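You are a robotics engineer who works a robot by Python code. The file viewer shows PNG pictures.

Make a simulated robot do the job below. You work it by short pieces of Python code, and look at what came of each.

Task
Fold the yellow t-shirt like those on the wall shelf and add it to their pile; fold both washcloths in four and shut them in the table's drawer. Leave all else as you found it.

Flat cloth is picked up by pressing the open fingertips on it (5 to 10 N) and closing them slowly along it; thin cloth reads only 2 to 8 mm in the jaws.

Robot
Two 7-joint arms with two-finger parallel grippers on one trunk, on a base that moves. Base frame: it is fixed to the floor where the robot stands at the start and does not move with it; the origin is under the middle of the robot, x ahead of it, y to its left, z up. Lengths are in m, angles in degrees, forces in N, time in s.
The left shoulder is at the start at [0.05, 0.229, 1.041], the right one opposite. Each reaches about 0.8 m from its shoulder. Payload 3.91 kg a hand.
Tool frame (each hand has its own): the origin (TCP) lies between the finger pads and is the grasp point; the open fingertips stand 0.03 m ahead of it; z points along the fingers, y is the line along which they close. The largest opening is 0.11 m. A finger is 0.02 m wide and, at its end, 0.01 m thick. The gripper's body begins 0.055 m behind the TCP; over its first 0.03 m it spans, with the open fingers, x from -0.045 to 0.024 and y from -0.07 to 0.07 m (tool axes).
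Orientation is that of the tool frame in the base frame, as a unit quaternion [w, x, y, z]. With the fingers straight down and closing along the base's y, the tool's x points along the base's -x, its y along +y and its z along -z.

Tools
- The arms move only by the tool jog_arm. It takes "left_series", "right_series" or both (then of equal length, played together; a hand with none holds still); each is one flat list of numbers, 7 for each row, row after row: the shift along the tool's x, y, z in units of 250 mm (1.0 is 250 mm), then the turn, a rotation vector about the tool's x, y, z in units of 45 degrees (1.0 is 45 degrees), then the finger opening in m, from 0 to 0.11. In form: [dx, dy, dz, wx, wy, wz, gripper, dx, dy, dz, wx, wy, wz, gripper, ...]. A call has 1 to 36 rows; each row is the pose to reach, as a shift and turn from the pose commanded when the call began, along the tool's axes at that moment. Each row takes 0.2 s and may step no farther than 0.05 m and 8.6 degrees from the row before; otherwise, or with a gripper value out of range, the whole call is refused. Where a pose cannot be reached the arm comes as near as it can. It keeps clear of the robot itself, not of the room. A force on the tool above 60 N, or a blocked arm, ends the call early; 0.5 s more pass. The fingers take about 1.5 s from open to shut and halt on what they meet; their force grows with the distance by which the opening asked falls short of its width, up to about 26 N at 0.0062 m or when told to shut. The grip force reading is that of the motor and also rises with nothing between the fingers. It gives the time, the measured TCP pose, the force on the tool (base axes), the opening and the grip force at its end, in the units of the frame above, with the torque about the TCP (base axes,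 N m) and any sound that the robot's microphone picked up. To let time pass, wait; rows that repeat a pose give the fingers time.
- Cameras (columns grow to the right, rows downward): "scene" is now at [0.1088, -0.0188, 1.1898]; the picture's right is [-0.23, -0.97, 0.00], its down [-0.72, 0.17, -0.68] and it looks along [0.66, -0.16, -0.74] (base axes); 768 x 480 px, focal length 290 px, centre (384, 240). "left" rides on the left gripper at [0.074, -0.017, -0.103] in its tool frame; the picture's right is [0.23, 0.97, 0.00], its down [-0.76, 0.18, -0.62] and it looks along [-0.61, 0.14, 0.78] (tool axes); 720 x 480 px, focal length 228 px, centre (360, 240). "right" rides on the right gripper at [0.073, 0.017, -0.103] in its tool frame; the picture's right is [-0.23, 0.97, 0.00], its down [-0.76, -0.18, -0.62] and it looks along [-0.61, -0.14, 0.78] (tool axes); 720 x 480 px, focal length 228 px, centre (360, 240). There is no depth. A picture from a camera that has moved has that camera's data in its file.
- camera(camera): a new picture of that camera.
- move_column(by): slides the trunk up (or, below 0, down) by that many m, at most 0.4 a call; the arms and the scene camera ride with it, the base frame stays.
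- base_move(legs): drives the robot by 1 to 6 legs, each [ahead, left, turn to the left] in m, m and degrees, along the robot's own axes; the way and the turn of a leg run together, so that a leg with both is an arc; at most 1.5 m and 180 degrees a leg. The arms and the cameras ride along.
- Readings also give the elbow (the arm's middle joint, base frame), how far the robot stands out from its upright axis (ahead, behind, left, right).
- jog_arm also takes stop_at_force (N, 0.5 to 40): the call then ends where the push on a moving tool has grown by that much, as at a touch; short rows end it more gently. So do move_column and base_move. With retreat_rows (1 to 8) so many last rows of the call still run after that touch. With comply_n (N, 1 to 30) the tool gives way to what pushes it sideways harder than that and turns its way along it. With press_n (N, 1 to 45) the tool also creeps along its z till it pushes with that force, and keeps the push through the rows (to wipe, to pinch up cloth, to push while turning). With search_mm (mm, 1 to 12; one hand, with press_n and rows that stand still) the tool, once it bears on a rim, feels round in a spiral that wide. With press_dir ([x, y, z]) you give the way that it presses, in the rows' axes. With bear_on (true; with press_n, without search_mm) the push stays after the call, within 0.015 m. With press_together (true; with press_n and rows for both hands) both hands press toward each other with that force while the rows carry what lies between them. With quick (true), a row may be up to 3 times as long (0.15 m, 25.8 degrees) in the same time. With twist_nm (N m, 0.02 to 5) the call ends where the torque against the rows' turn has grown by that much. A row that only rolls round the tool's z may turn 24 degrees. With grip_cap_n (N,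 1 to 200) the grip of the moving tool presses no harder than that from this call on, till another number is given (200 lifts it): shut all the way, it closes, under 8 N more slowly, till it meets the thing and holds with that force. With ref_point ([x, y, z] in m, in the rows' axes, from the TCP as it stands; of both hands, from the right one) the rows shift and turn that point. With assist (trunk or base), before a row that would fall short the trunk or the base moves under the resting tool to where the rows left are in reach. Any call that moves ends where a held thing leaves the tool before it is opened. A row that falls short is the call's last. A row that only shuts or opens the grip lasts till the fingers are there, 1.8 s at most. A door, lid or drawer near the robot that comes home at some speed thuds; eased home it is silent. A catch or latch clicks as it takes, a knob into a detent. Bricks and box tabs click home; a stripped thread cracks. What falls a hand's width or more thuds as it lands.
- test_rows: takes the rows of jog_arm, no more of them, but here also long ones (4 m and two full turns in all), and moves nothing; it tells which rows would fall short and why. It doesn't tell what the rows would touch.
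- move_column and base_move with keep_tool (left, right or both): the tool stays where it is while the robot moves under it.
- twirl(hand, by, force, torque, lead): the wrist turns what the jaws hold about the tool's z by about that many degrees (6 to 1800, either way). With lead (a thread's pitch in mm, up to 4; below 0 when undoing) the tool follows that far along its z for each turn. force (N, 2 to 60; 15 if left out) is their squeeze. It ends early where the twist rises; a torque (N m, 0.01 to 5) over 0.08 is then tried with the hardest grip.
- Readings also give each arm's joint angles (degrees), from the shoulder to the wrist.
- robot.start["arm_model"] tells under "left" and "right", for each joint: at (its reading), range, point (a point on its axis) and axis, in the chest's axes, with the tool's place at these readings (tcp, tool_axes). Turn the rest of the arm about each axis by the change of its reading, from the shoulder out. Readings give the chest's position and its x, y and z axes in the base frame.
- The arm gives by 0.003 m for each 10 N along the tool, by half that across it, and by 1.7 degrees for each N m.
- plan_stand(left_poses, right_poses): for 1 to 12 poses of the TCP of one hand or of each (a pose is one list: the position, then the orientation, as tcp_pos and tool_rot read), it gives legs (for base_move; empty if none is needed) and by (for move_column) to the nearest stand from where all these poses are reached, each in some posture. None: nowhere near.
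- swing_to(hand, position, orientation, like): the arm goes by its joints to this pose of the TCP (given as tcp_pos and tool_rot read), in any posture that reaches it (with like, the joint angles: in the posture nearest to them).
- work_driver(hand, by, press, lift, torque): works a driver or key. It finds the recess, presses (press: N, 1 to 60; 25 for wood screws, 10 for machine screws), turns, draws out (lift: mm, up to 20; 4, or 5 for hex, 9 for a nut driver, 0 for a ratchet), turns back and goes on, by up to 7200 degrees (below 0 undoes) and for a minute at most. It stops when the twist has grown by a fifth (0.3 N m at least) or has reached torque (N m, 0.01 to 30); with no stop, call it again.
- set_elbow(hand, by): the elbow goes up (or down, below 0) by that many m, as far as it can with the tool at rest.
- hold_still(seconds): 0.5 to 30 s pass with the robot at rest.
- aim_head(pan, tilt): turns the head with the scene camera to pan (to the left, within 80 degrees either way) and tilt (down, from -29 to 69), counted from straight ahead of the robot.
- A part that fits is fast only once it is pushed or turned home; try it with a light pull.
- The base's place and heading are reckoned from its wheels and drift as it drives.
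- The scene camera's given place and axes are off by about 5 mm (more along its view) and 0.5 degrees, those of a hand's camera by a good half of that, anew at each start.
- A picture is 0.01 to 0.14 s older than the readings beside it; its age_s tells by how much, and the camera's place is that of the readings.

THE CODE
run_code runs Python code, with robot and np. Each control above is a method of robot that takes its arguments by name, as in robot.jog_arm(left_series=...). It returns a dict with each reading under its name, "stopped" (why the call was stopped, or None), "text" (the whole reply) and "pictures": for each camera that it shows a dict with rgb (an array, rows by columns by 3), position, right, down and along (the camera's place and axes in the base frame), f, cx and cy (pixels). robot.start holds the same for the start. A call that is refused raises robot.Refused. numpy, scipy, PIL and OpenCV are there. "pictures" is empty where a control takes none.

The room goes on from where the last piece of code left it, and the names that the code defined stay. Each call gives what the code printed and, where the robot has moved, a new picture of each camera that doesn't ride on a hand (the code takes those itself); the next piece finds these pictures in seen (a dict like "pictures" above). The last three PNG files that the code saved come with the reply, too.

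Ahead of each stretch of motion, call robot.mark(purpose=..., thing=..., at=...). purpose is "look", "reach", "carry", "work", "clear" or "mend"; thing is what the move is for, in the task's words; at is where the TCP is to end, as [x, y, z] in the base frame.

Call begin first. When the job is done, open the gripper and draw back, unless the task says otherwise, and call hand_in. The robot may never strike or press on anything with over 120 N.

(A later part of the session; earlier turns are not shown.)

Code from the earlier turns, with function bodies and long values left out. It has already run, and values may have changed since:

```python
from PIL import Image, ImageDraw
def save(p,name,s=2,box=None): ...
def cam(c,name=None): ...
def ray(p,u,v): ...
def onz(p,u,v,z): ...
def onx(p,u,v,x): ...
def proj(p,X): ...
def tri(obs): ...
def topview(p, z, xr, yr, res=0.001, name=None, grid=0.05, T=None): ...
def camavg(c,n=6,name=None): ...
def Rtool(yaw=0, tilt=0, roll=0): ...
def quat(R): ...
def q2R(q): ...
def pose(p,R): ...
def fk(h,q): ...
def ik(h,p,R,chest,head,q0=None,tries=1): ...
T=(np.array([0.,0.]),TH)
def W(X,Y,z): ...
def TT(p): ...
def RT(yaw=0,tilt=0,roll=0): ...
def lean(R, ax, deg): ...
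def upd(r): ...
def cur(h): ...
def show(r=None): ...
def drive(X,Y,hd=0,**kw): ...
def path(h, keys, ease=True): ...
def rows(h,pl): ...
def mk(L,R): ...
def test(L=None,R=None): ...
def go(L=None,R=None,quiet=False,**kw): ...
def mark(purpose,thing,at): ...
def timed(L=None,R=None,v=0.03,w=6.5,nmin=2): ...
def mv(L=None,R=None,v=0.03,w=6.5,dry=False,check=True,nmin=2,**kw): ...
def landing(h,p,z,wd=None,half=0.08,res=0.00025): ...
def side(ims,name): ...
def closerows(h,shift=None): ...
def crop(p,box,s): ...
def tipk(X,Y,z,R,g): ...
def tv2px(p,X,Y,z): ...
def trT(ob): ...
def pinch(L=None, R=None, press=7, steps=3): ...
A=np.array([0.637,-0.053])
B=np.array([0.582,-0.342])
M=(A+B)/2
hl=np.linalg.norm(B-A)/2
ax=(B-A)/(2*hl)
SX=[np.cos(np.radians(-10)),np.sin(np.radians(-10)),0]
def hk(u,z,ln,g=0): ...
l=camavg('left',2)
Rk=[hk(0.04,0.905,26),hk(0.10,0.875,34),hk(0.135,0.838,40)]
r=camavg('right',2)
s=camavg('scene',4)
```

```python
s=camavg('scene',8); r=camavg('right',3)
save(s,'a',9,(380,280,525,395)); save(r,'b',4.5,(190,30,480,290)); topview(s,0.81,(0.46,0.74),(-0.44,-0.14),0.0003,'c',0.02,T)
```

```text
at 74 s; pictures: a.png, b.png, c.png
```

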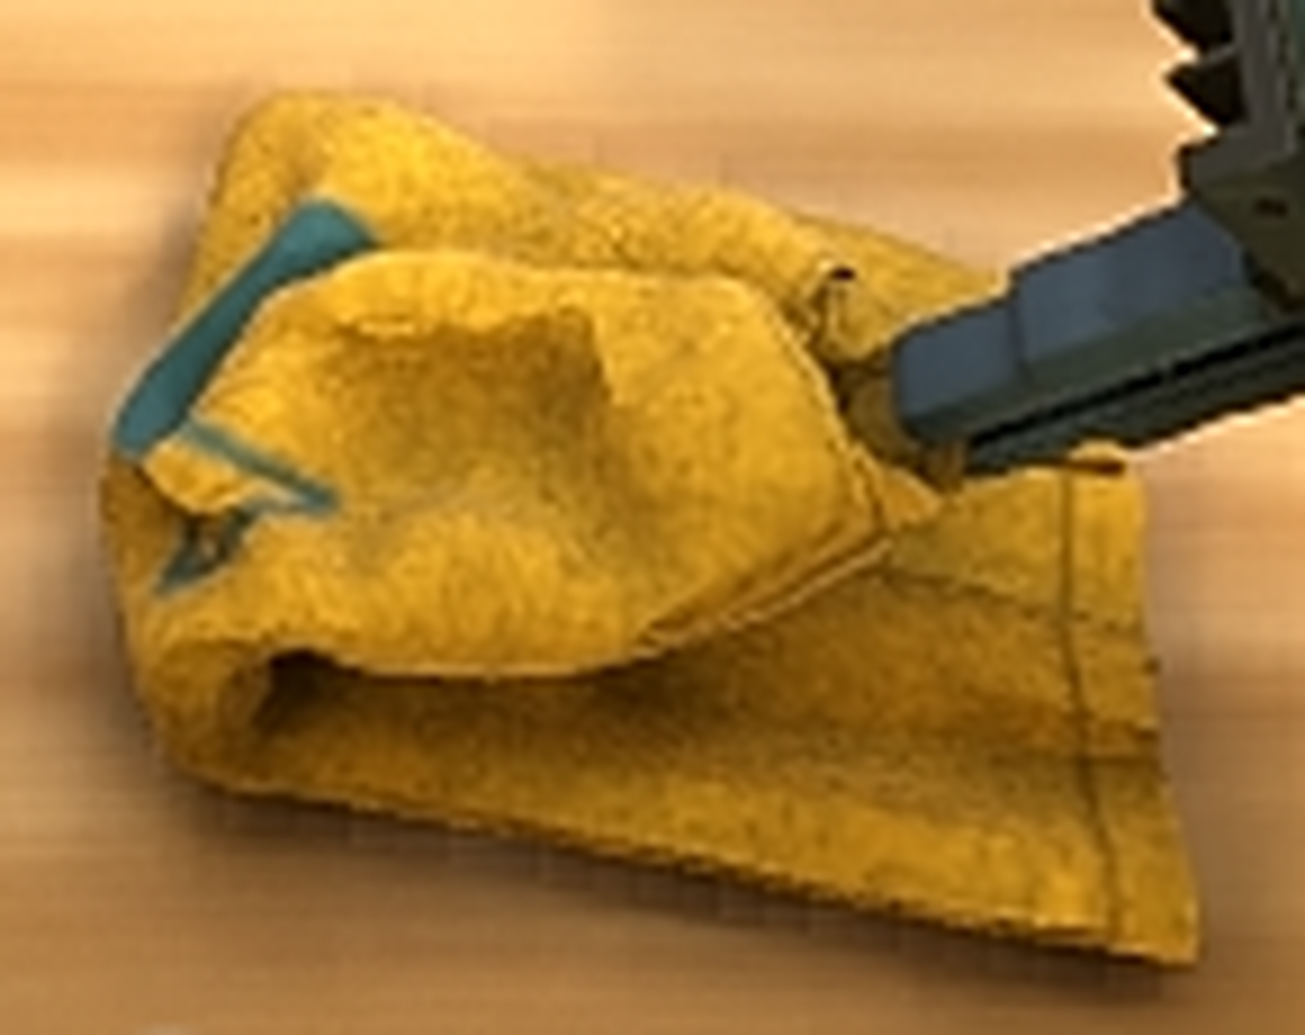

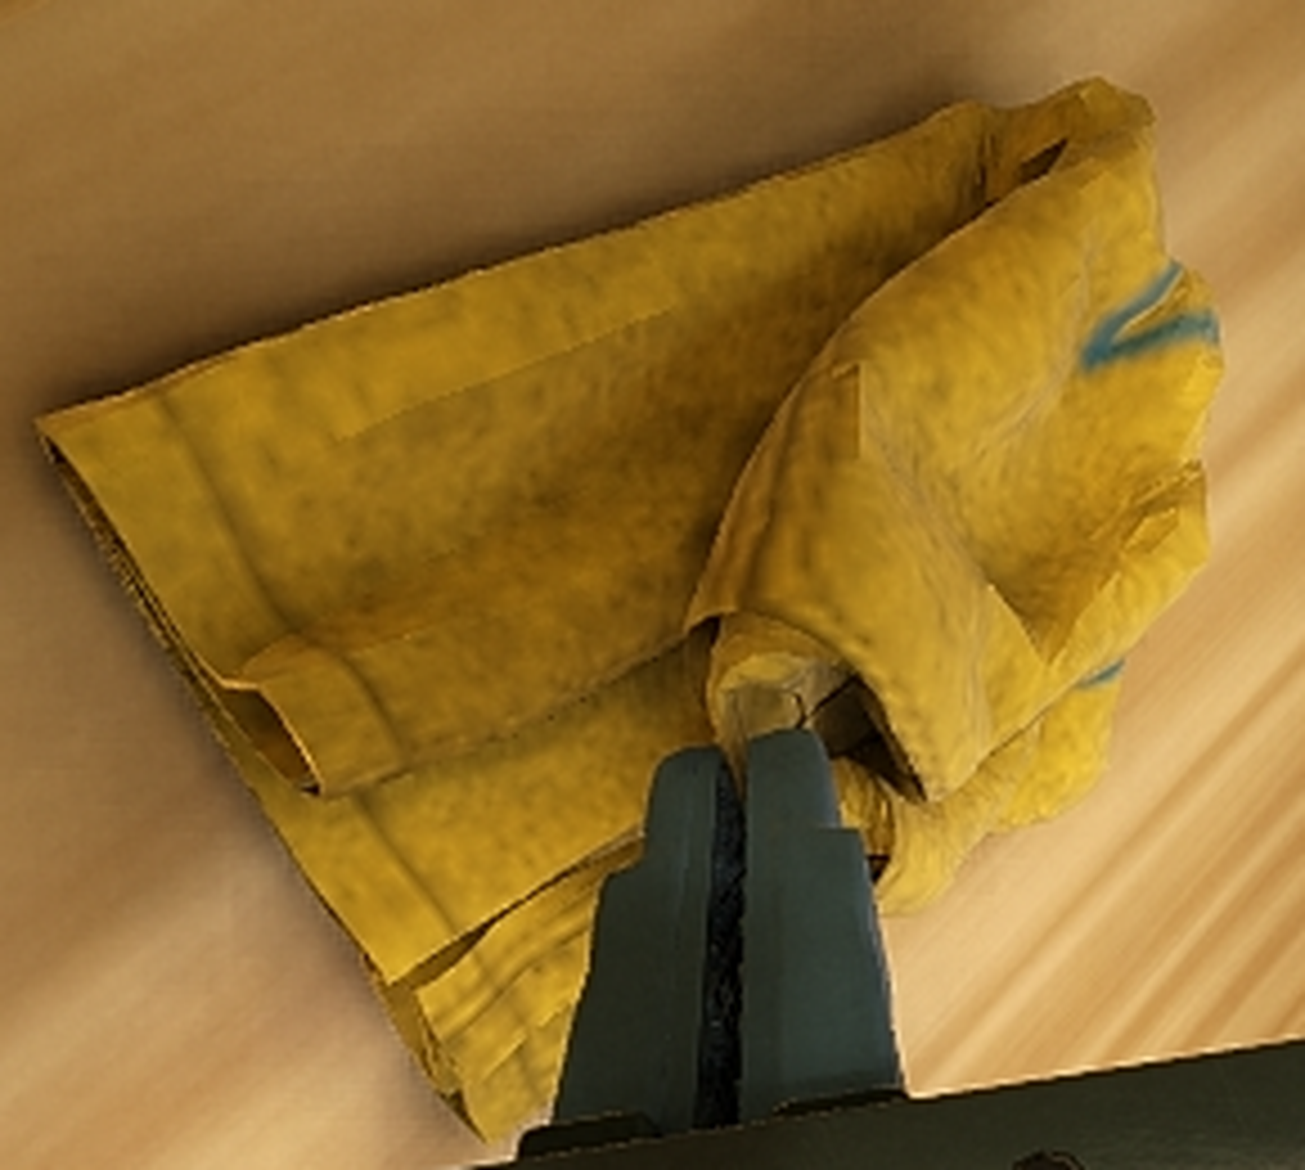

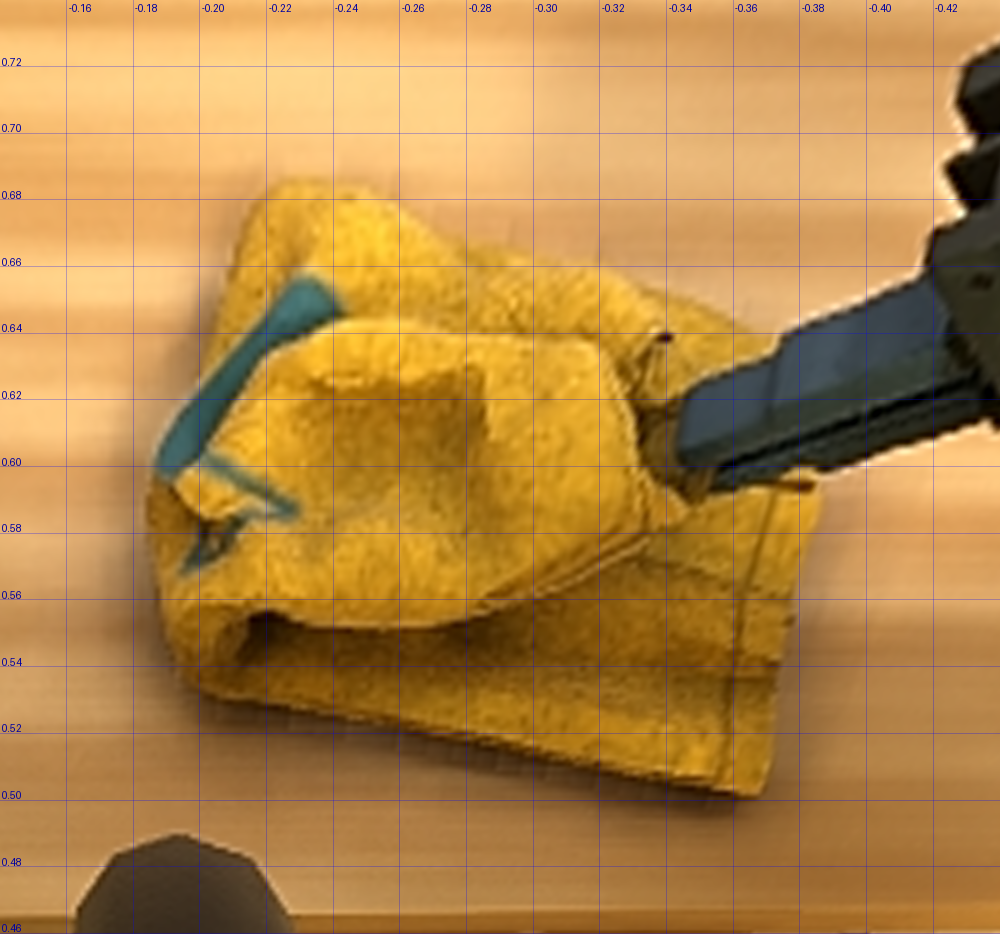

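```python
print('near corner',trT([(s,462.8,311.7),(r,395.6,207.8)]))
print('far corner',trT([(s,473.3,310),(r,385.6,223.3)]))
print('print tip',trT([(s,417.2,335.3),(r,431,110)]))
print('hem near',trT([(s,513,387),(r,198,124.5)]))
Rl=lean(RT(-90),'X',-32)
Lk=[tipk(0.55,0.0,0.90,lean(RT(-25),'X',-15),0.035),tipk(0.60,-0.235,0.905,Rl,0.04)]
mark('mend','yellow t-shirt',Lk[-1][0])
mv(Lk,None,v=0.035,w=7)
l=camavg('left',3); save(l,'a',2)
```

```text
near corner (array([ 0.6093, -0.3065,  0.8428]), [array([-0.3,  2.2]), array([2.5, 4.3])])
far corner (array([ 0.6087, -0.3231,  0.8483]), [array([-0.5,  2.4]), array([2.8, 5. ])])
print tip (array([ 0.5761, -0.2274,  0.8231]), [array([0.1, 2.2]), array([2.4, 3.8])])
hem near (array([ 0.5082, -0.374 ,  0.7945]), [array([-0.4, -0.4]), array([-1.7, -0.8])])
left T [ 0.5994 -0.2196  0.9304] z [ 0.   -0.53 -0.85] y [ 1.    0.01 -0.  ] F [-0.1  0.1 -1.9] w 0.0394 gf 0.0 q [ 64.  21. -65. 109.  76. -80. -11.] elb [0.52 0.15 0.99]
right T [ 0.5813 -0.349   0.8607] z [ 0.11  0.63 -0.77] y [0.14 0.75 0.64] F [0.2 0.2 0.1] w 0.0026 gf 3.6 q [  57.   71.  -74.  122.  -83.   49. -129.] elb [ 0.36 -0.69  1.05]
t 78.5 chest [ 0.207 -0.172  1.114] head 0.1 []
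at 79 s; pictures: scene, a.png
```

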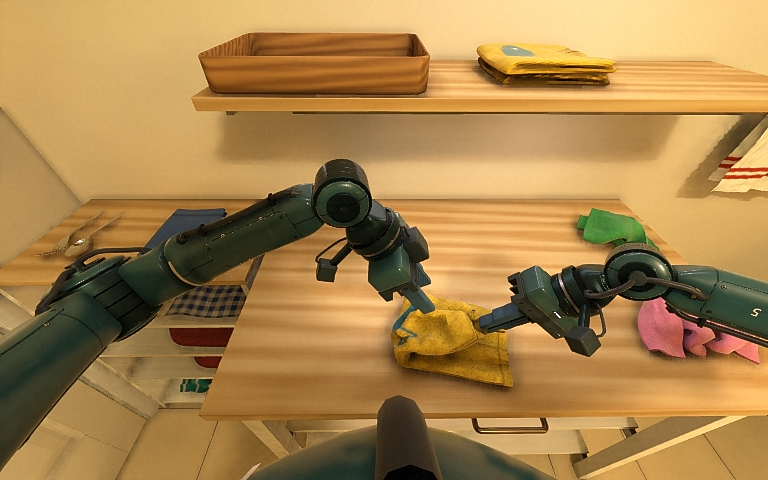

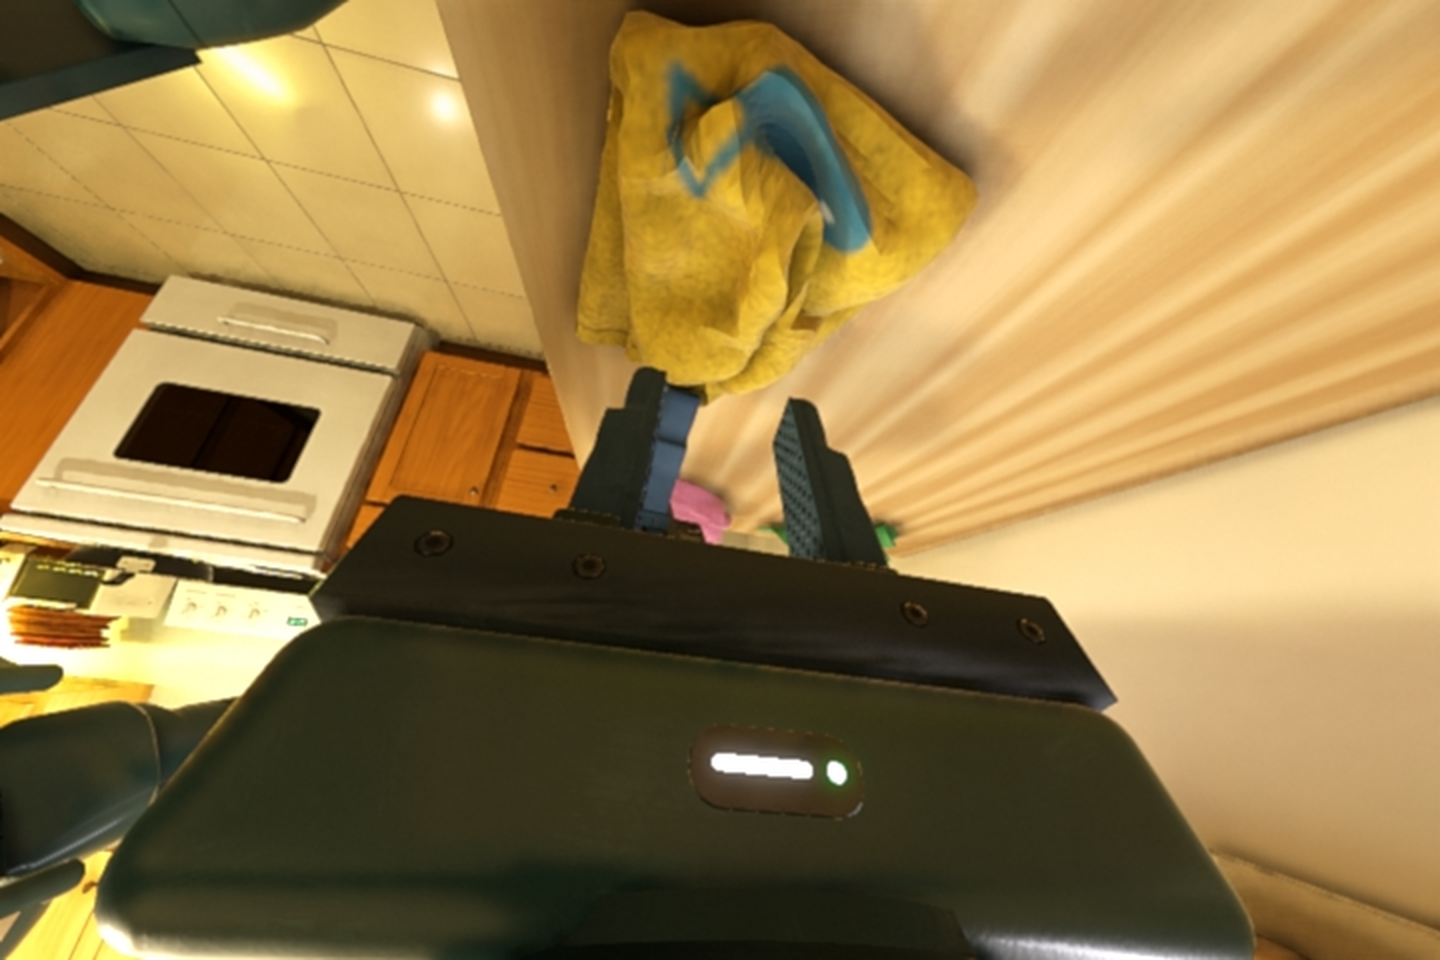

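```python
r=camavg('right',3); s=camavg('scene',4)
def ann(p,box,sc,pts,cols=None):
    im=crop(p,box,sc); dr=ImageDraw.Draw(im)
    for i,P in enumerate(pts):
        u,v=proj(p,P); u=(u-box[0])*sc; v=(v-box[1])*sc
        dr.ellipse([u-3,v-3,u+3,v+3],fill=(255,0,0)); dr.text((u+4,v-4),str(i),fill=(200,0,0))
    return im
o,d=ray(r,395.6,207.8)
pts=[o+d*(z-o[2])/d[2] for z in (0.82,0.83,0.84,0.85,0.86)]
print([np.round(TT(p),3) for p in pts])
side([ann(l,(290,70,450,220),5,pts),ann(r,(320,100,470,250),5,pts)],'a')
ann(s,(380,280,525,395),7,pts+[cur('right')[0]+0.03*cur('right')[1][:,2]]).save('b.png')
```

```text
[array([ 0.626, -0.29 ,  0.82 ]), array([ 0.617, -0.298,  0.83 ]), array([ 0.607, -0.305,  0.84 ]), array([ 0.597, -0.313,  0.85 ]), array([ 0.588, -0.32 ,  0.86 ])]
at 79 s; pictures: a.png, b.png
```

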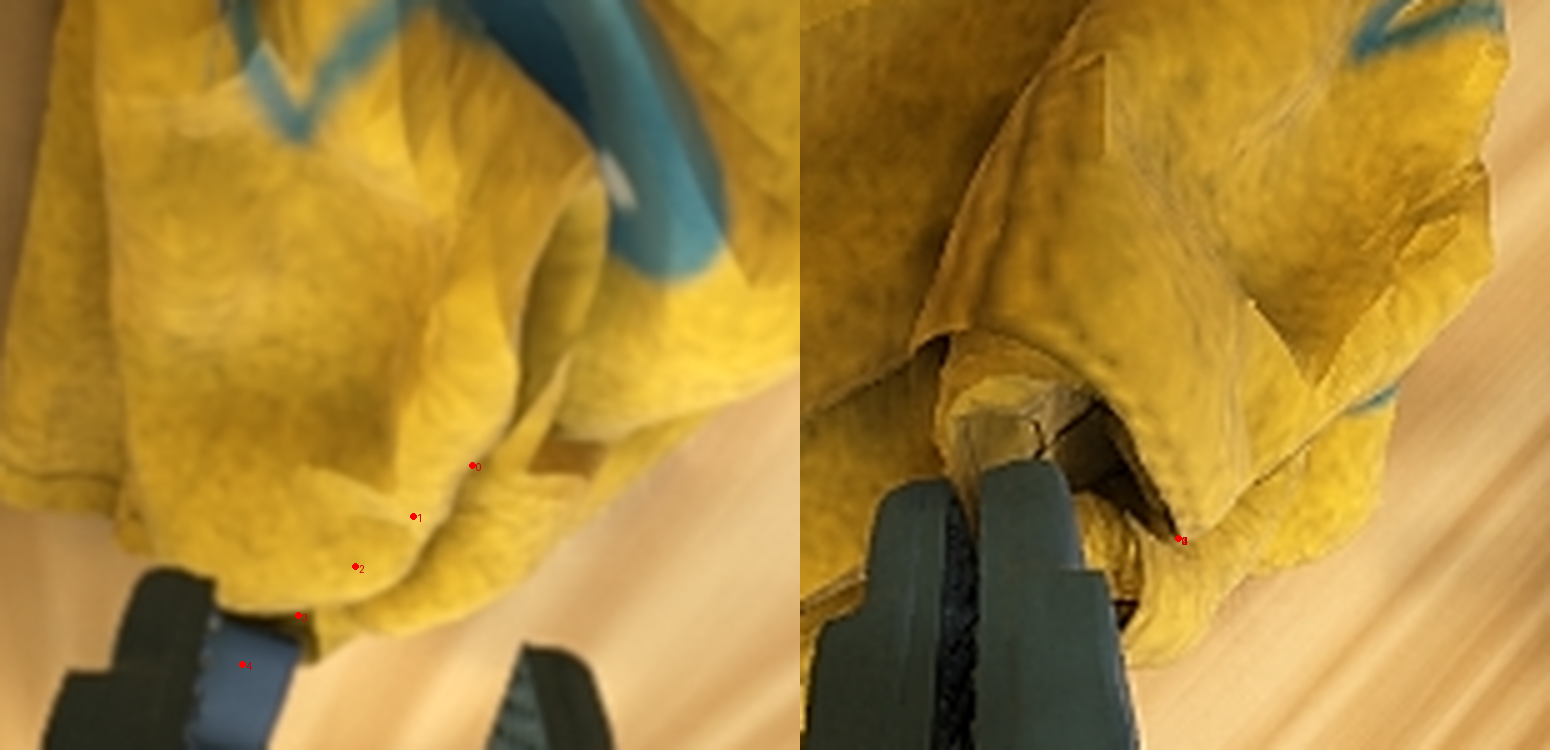

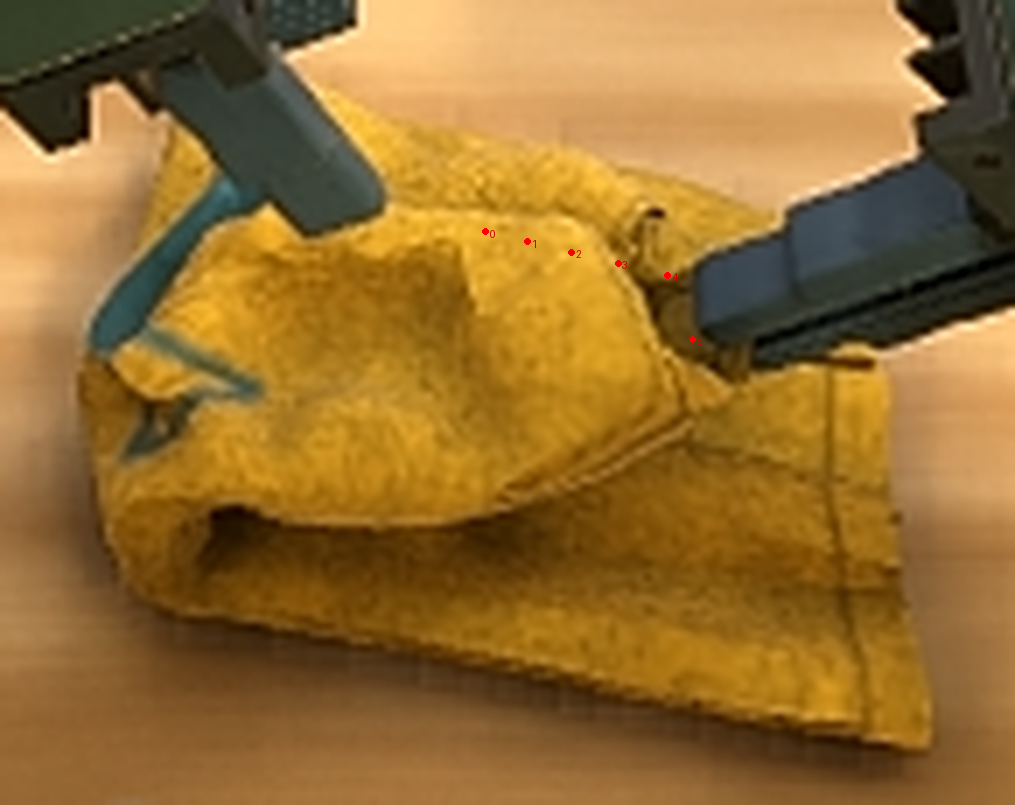

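```python
Rl=lean(RT(-90),'X',-42)
Lk=[tipk(0.580,-0.282,0.868,Rl,0.09),tipk(0.578,-0.298,0.834,Rl,0.09),tipk(0.545,-0.298,0.838,Rl,0.09),tipk(0.505,-0.298,0.834,Rl,0.085),tipk(0.475,-0.296,0.818,Rl,0.06)]
mark('mend','yellow t-shirt',Lk[-1][0])
mv(Lk,None,v=[0.012,0.012,0.012,0.014,0.014])
l=camavg('left',2); r=camavg('right',2); s=camavg('scene',4)
side([crop(l,(260,0,620,260),2.4),crop(r,(170,20,480,280),2.4)],'a'); save(s,'b',7,(370,280,535,410))
```

```text
left T [ 0.4749 -0.2748  0.8401] z [-0.01 -0.67 -0.74] y [ 1.   -0.01 -0.  ] F [ 0.9 -1.  -2.4] w 0.0602 gf 0.3 q [ 44.  19. -77. 123.  50. -66.   1.] elb [0.47 0.14 0.9 ]
right T [ 0.5813 -0.349   0.8607] z [ 0.11  0.63 -0.77] y [0.14 0.75 0.64] F [-0.2  0.4 -0.1] w 0.0026 gf 3.8 q [  57.   71.  -74.  122.  -83.   49. -129.] elb [ 0.36 -0.69  1.05]
t 83.7 chest [ 0.207 -0.171  1.113] head 0.1 []
at 85 s; pictures: scene, a.png, b.png
```

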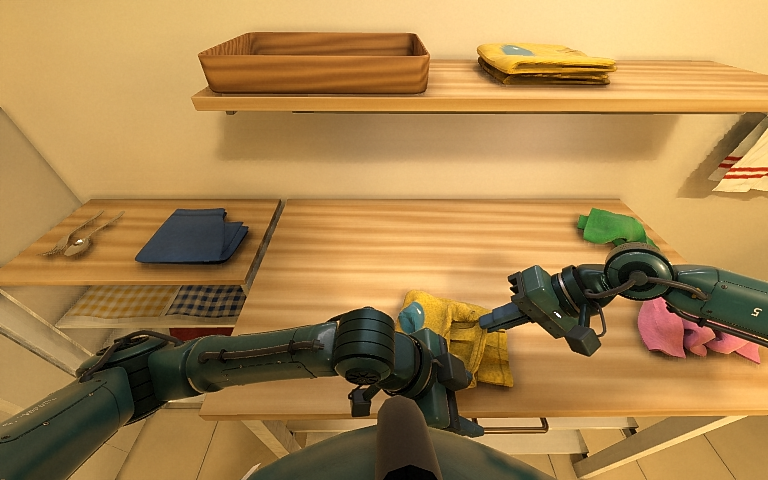

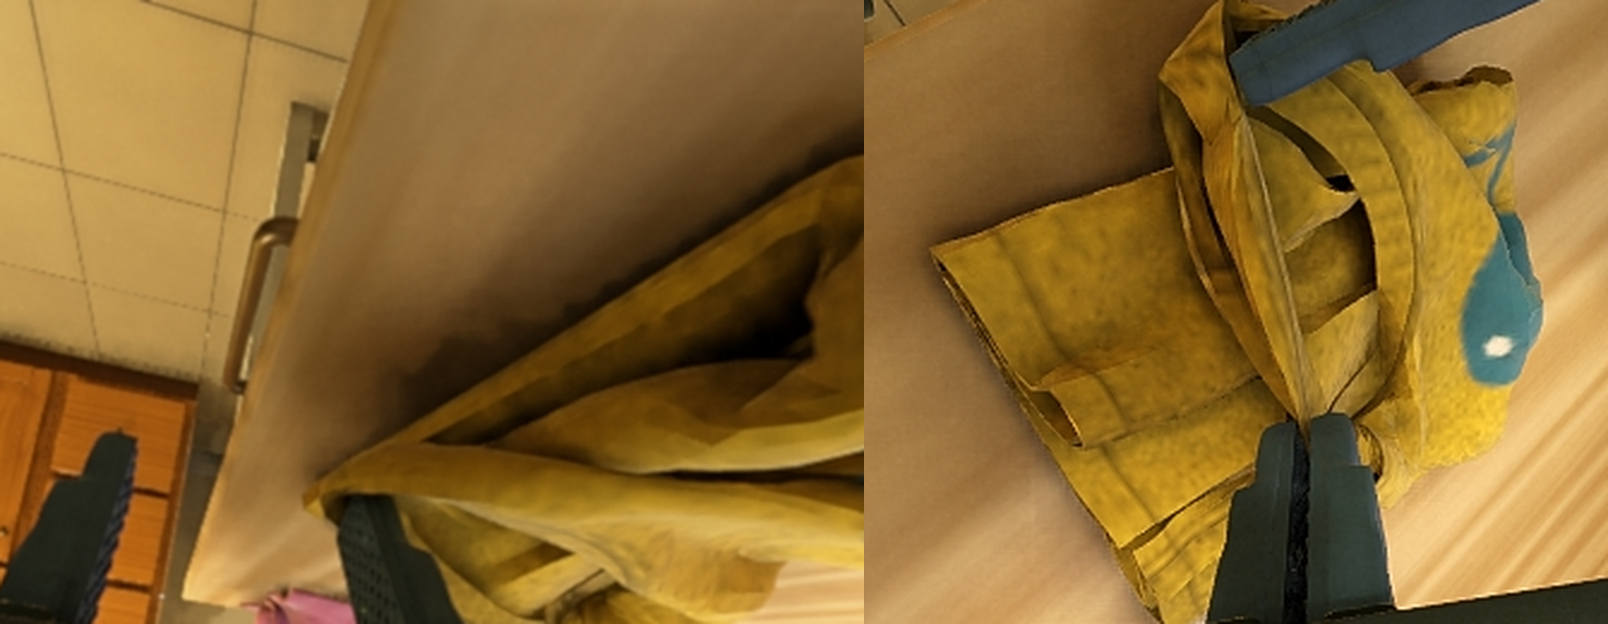

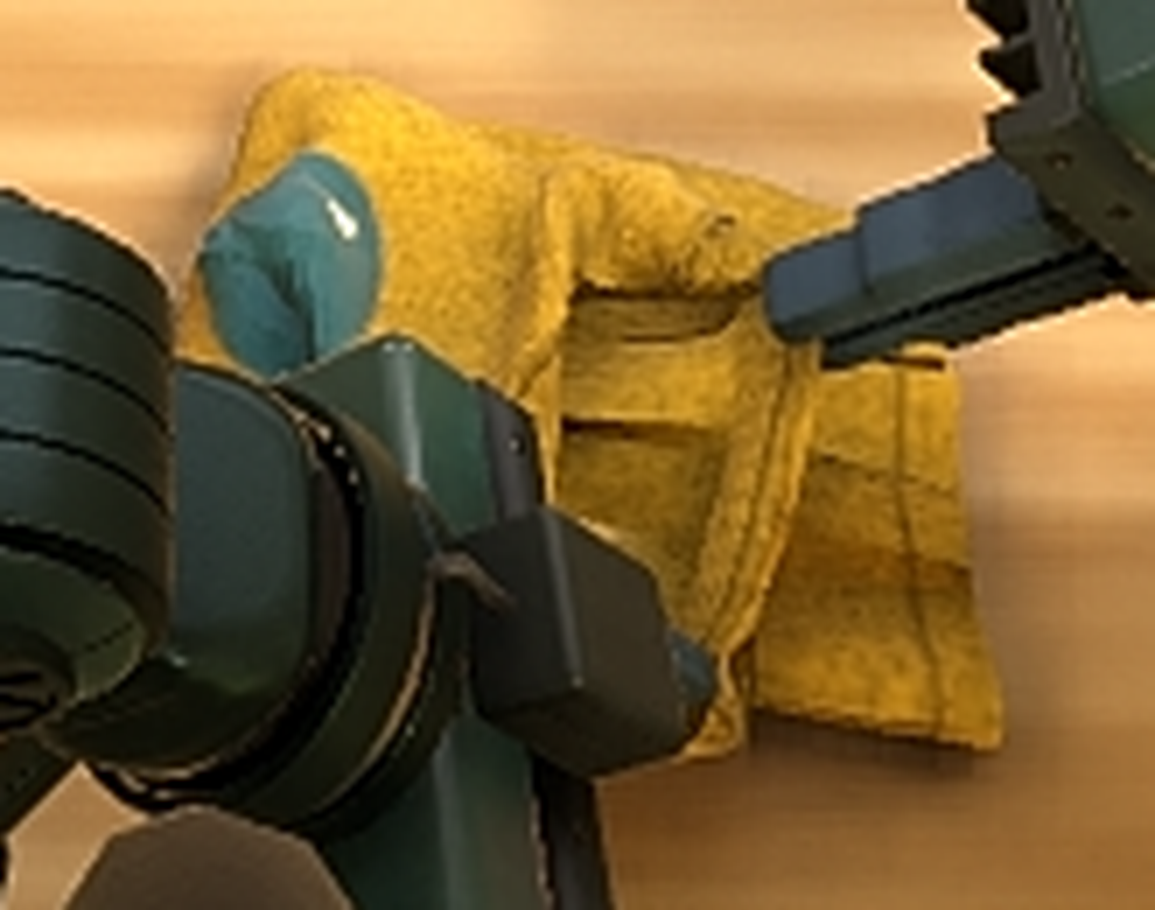

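```python
Lk=[tipk(0.492,-0.296,0.818,Rl,0.028),tipk(0.502,-0.296,0.818,Rl,0.012),tipk(0.505,-0.296,0.818,Rl,0.0)]
mv(Lk,None,v=0.008,nmin=3)
Rr=lean(RT(-100),'X',40)
p,R_=cur('right')
Rk=[(p+W(0,-0.002,-0.008),R_,0.02),(p+W(0.01,-0.035,0.012),lean(RT(-35),'X',40),0.03),tipk(0.615,-0.37,0.862,Rr,0.045)]
mv(None,Rk,v=0.02,w=7,nmin=3)
l=camavg('left',2); r=camavg('right',3); s=camavg('scene',4)
side([crop(l,(260,0,620,260),2.0),crop(r,(170,20,530,280),2.6)],'a'); save(s,'b',7,(370,280,535,410))
```

```text
left T [ 0.5055 -0.2759  0.8402] z [ 0.   -0.67 -0.74] y [ 1.   -0.    0.01] F [-0.1 -0.3 -2. ] w 0.0019 gf 26.4 q [ 46.  19. -75. 118.  54. -64.  -3.] elb [0.48 0.14 0.91]
right T [ 0.5813 -0.349   0.8607] z [ 0.11  0.63 -0.77] y [0.14 0.75 0.64] F [0.  0.1 0. ] w 0.0026 gf 3.8 q [  57.   71.  -74.  122.  -83.   49. -129.] elb [ 0.36 -0.69  1.05]
t 87.6 chest [ 0.207 -0.171  1.113] head 0.1 []
left T [ 0.5053 -0.2759  0.8401] z [ 0.   -0.67 -0.74] y [1. 0. 0.] F [-0.2 -0.2 -2.3] w 0.0019 gf 25.8 q [ 46.  19. -75. 118.  54. -64.  -3.] elb [0.48 0.14 0.91]
right T [ 0.6155 -0.388   0.8854] z [-0.    0.64 -0.77] y [ 0.99 -0.13 -0.11] F [-0.1  0.   0. ] w 0.0437 gf 0.1 q [ 65.  70. -76. 110. -66.  61. -52.] elb [ 0.37 -0.68  1.07]
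t 92.4 chest [ 0.207 -0.171  1.114] head 0.1 []
at 92 s; pictures: scene, a.png, b.png
```

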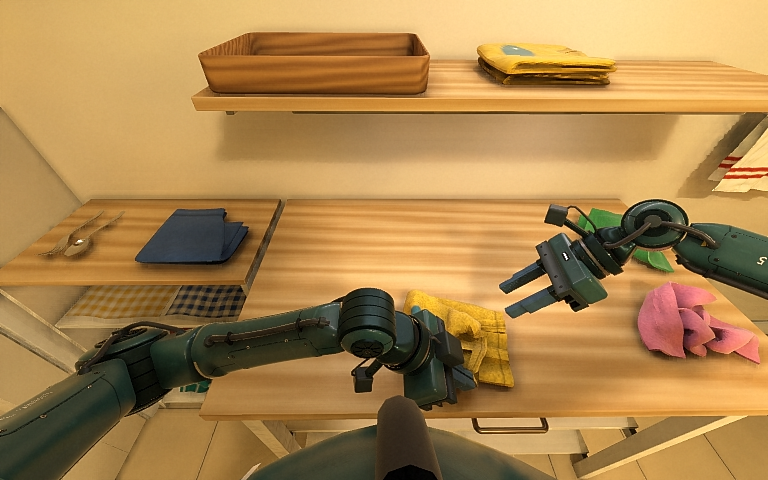

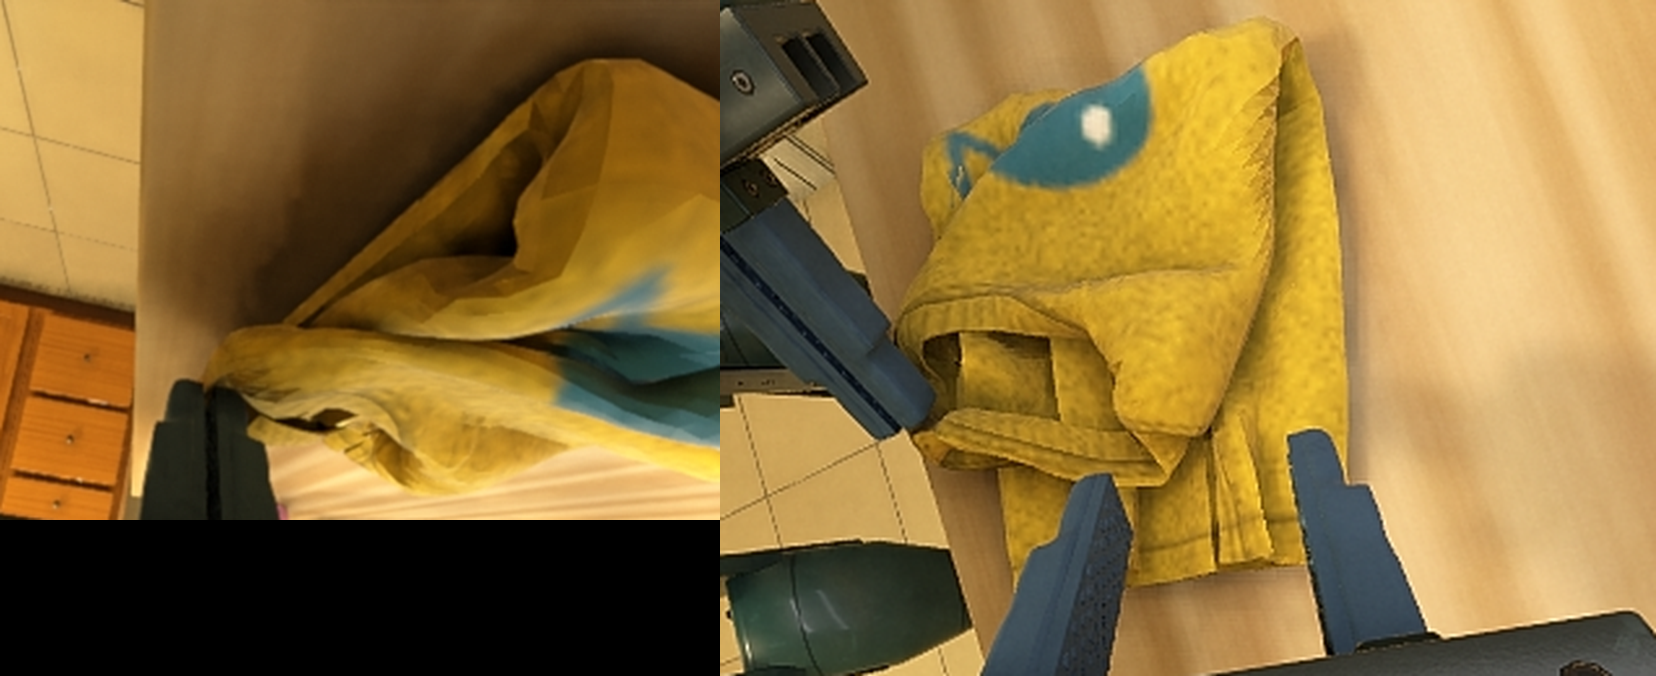

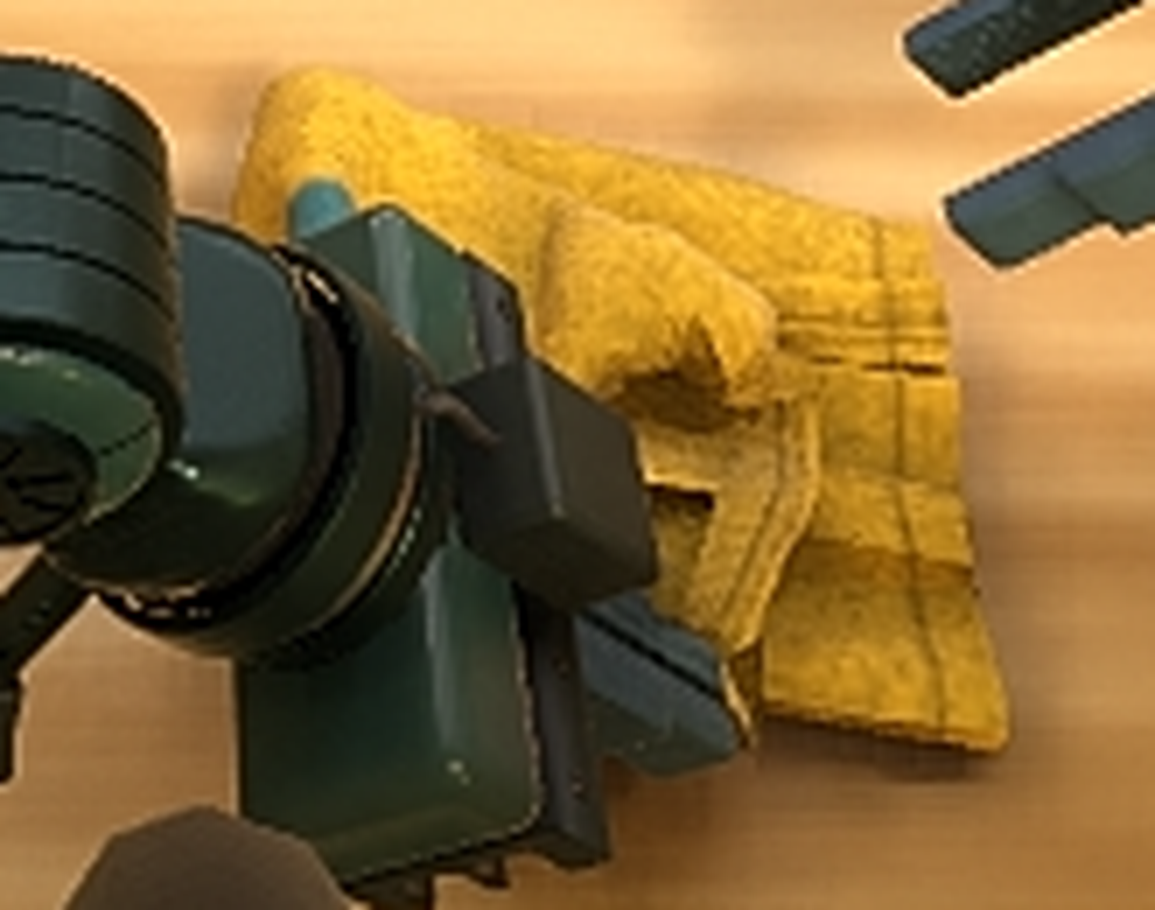

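```python
r=camavg('right',3); s=camavg('scene',4)
def rayline(p,u,v,zs):
    o,d=ray(p,u,v); return [o+d*(z-o[2])/d[2] for z in zs]
zs=(0.79,0.80,0.81,0.82,0.83)
p1=rayline(r,356.5,186,zs); p2=rayline(r,323,182,zs)
print([np.round(TT(p),3) for p in p1]); print([np.round(TT(p),3) for p in p2])
ann(s,(430,290,520,380),10,p1+p2).save('a.png')
topview(r,0.81,(0.48,0.72),(-0.42,-0.16),0.00028,'b',0.02,T)
ann(l,(330,120,600,280),4,p1+p2).save('c.png')
print('hem far',TT(onz(r,(1300-720)/2.6+170,562/2.6+20,0.785)),'hem near',TT(onz(r,(1015-720)/2.6+170,590/2.6+20,0.785)))
```

```text
[array([ 0.603, -0.335,  0.79 ]), array([ 0.605, -0.338,  0.8  ]), array([ 0.607, -0.341,  0.81 ]), array([ 0.609, -0.344,  0.82 ]), array([ 0.611, -0.347,  0.83 ])]
[array([ 0.571, -0.318,  0.79 ]), array([ 0.574, -0.322,  0.8  ]), array([ 0.578, -0.325,  0.81 ]), array([ 0.581, -0.329,  0.82 ]), array([ 0.585, -0.333,  0.83 ])]
hem far [ 0.6222 -0.3928  0.785 ] hem near [ 0.5033 -0.3673  0.785 ]
at 92 s; pictures: a.png, b.png, c.png
```

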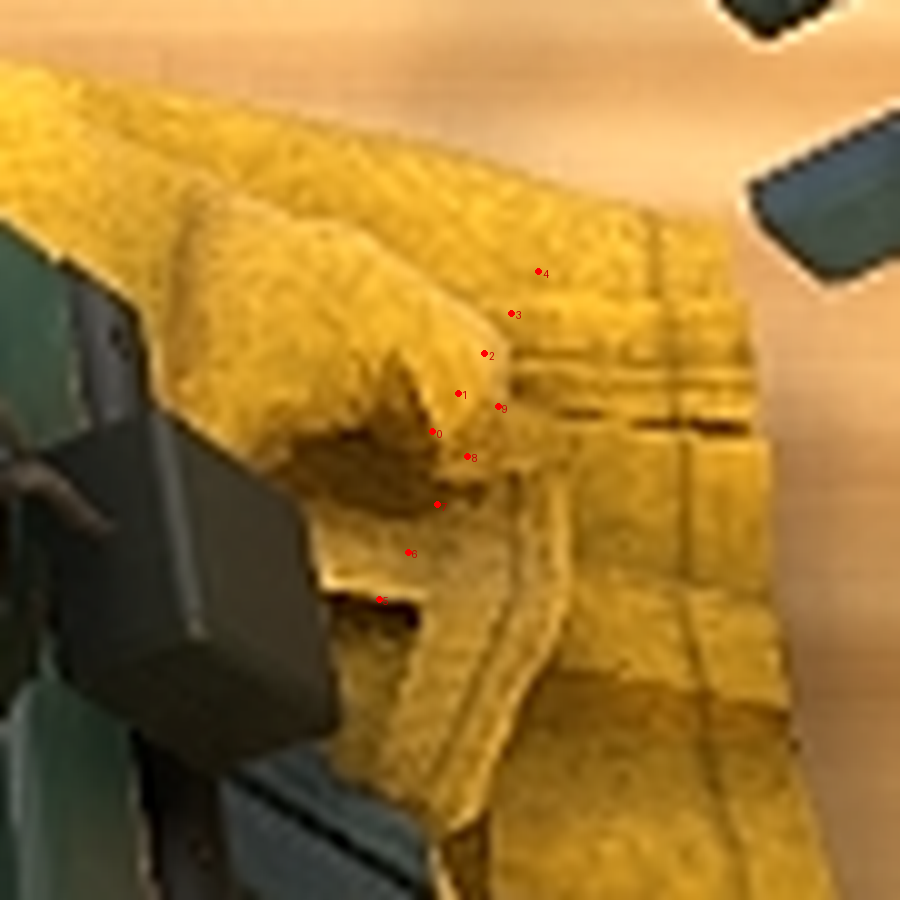

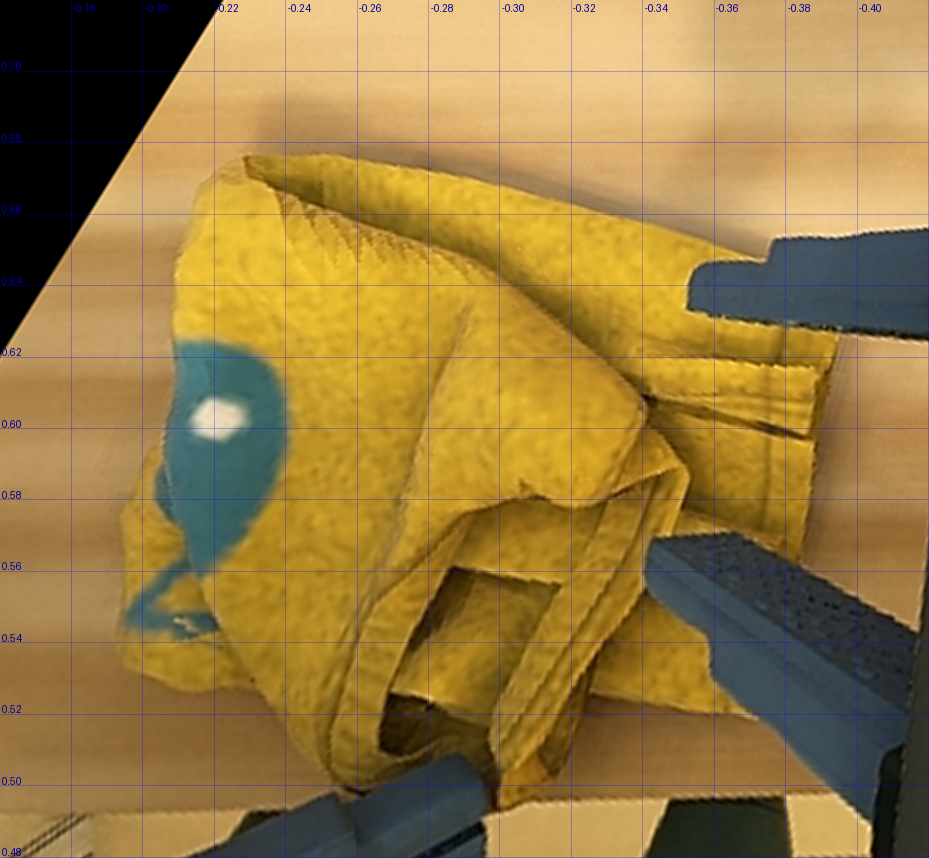

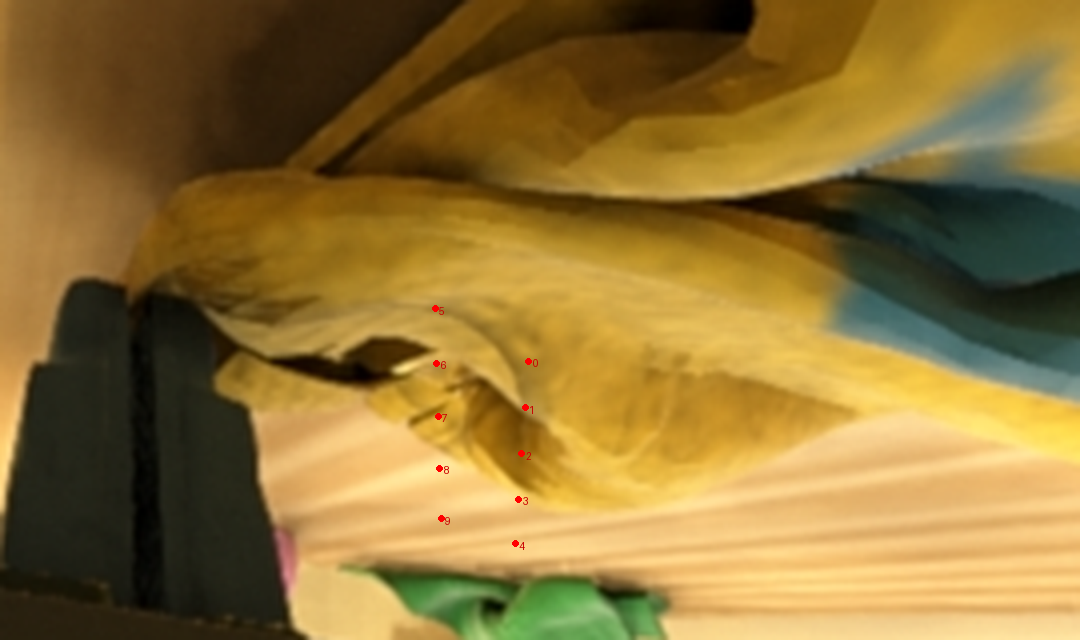

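```python
Rr=lean(RT(-90),'X',38); Rr=lean(Rr,'Z',-10)
Rk=[tipk(0.598,-0.338,0.826,Rr,0.052),tipk(0.597,-0.320,0.799,Rr,0.052)]
mv(None,Rk,v=0.012)
r=camavg('right',2); a=crop(r,(200,20,530,280),2.4)
Rk=[tipk(0.606,-0.322,0.799,Rr,0.030),tipk(0.613,-0.323,0.799,Rr,0.014),tipk(0.617,-0.323,0.799,Rr,0.0)]
mv(None,Rk,v=0.008,nmin=3)
r=camavg('right',2); side([a,crop(r,(200,20,530,280),2.4)],'a')
```

```text
left T [ 0.5053 -0.2759  0.8401] z [ 0.   -0.67 -0.74] y [ 1. -0.  0.] F [-0.2 -0.4 -2.2] w 0.0019 gf 26.4 q [ 46.  19. -75. 118.  54. -64.  -3.] elb [0.48 0.14 0.91]
right T [ 0.594  -0.3385  0.8223] z [ 0.1   0.61 -0.79] y [ 0.99 -0.17 -0.01] F [-0.1  0.   0.2] w 0.0521 gf 0.0 q [ 59.  66. -82. 117. -87.  46. -39.] elb [ 0.38 -0.67  1.04]
t 94.4 chest [ 0.207 -0.171  1.114] head 0.1 []
left T [ 0.5056 -0.2759  0.84  ] z [ 0.   -0.67 -0.74] y [1. 0. 0.] F [ 1.1 -0.7 -2.4] w 0.0019 gf 26.0 q [ 46.  19. -75. 118.  54. -64.  -3.] elb [0.48 0.14 0.91]
right T [ 0.6138 -0.3414  0.8229] z [ 0.11  0.61 -0.79] y [ 0.98 -0.18  0.  ] F [-1.4  0.5  0.3] w 0.0043 gf 25.5 q [ 59.  64. -80. 114. -86.  47. -41.] elb [ 0.39 -0.67  1.04]
t 96.6 chest [ 0.207 -0.171  1.114] head 0.1 []
at 97 s; pictures: scene, a.png
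```

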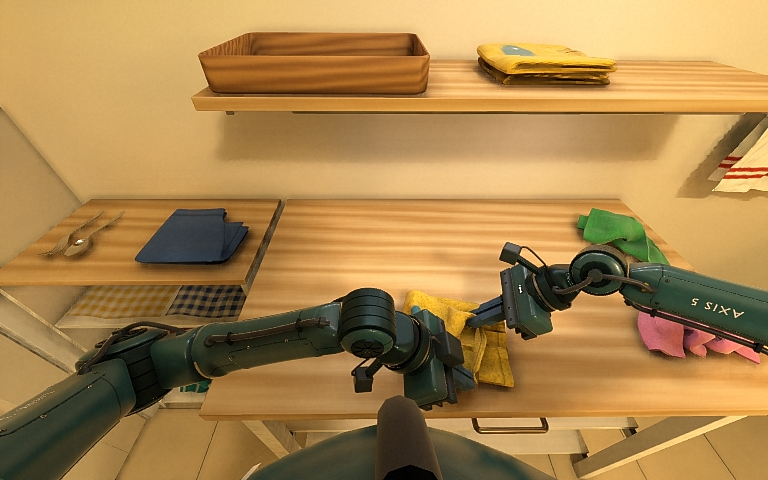

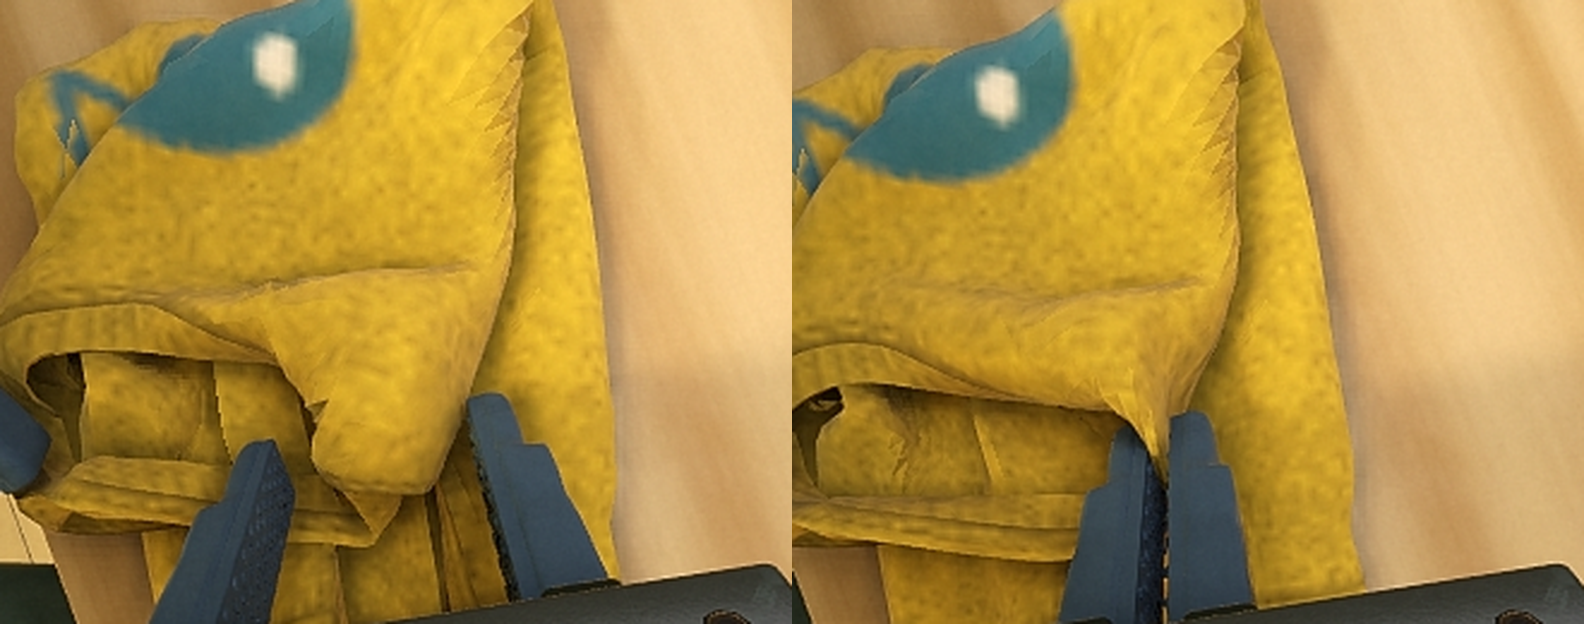

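```python
Rl2=lean(lean(RT(-90),'X',-35),'Z',-10)
Lk=[tipk(0.520,-0.305,0.875,Rl,0),tipk(0.538,-0.250,0.950,Rl2,0)]
Rk=[tipk(0.629,-0.322,0.860,Rr,0),tipk(0.648,-0.268,0.935,Rr,0)]
mark('work','yellow t-shirt',Rk[-1][0])
mv(Lk,Rk,v=0.022)
l=camavg('left',2); r=camavg('right',3); s=camavg('scene',4)
side([crop(l,(200,0,560,280),2.2),crop(r,(170,20,530,300),2.2)],'a'); save(s,'b',5,(340,230,560,410))
```

```text
left T [ 0.5408 -0.2334  0.9739] z [-0.1  -0.57 -0.82] y [ 0.98 -0.18 -0.  ] F [ 0.1 -0.8 -2.1] w 0.0019 gf 26.2 q [ 65.  19. -61. 116.  83. -83. -11.] elb [0.53 0.14 1.  ]
right T [ 0.6443 -0.2862  0.9584] z [ 0.11  0.6  -0.79] y [ 0.98 -0.18  0.01] F [-0.7  0.2 -0.2] w 0.0041 gf 25.9 q [ 78.  55. -76. 114. -80.  61. -25.] elb [ 0.45 -0.64  1.08]
t 100.1 chest [ 0.207 -0.172  1.112] head 0.1 []
at 101 s; pictures: scene, a.png, b.png
```

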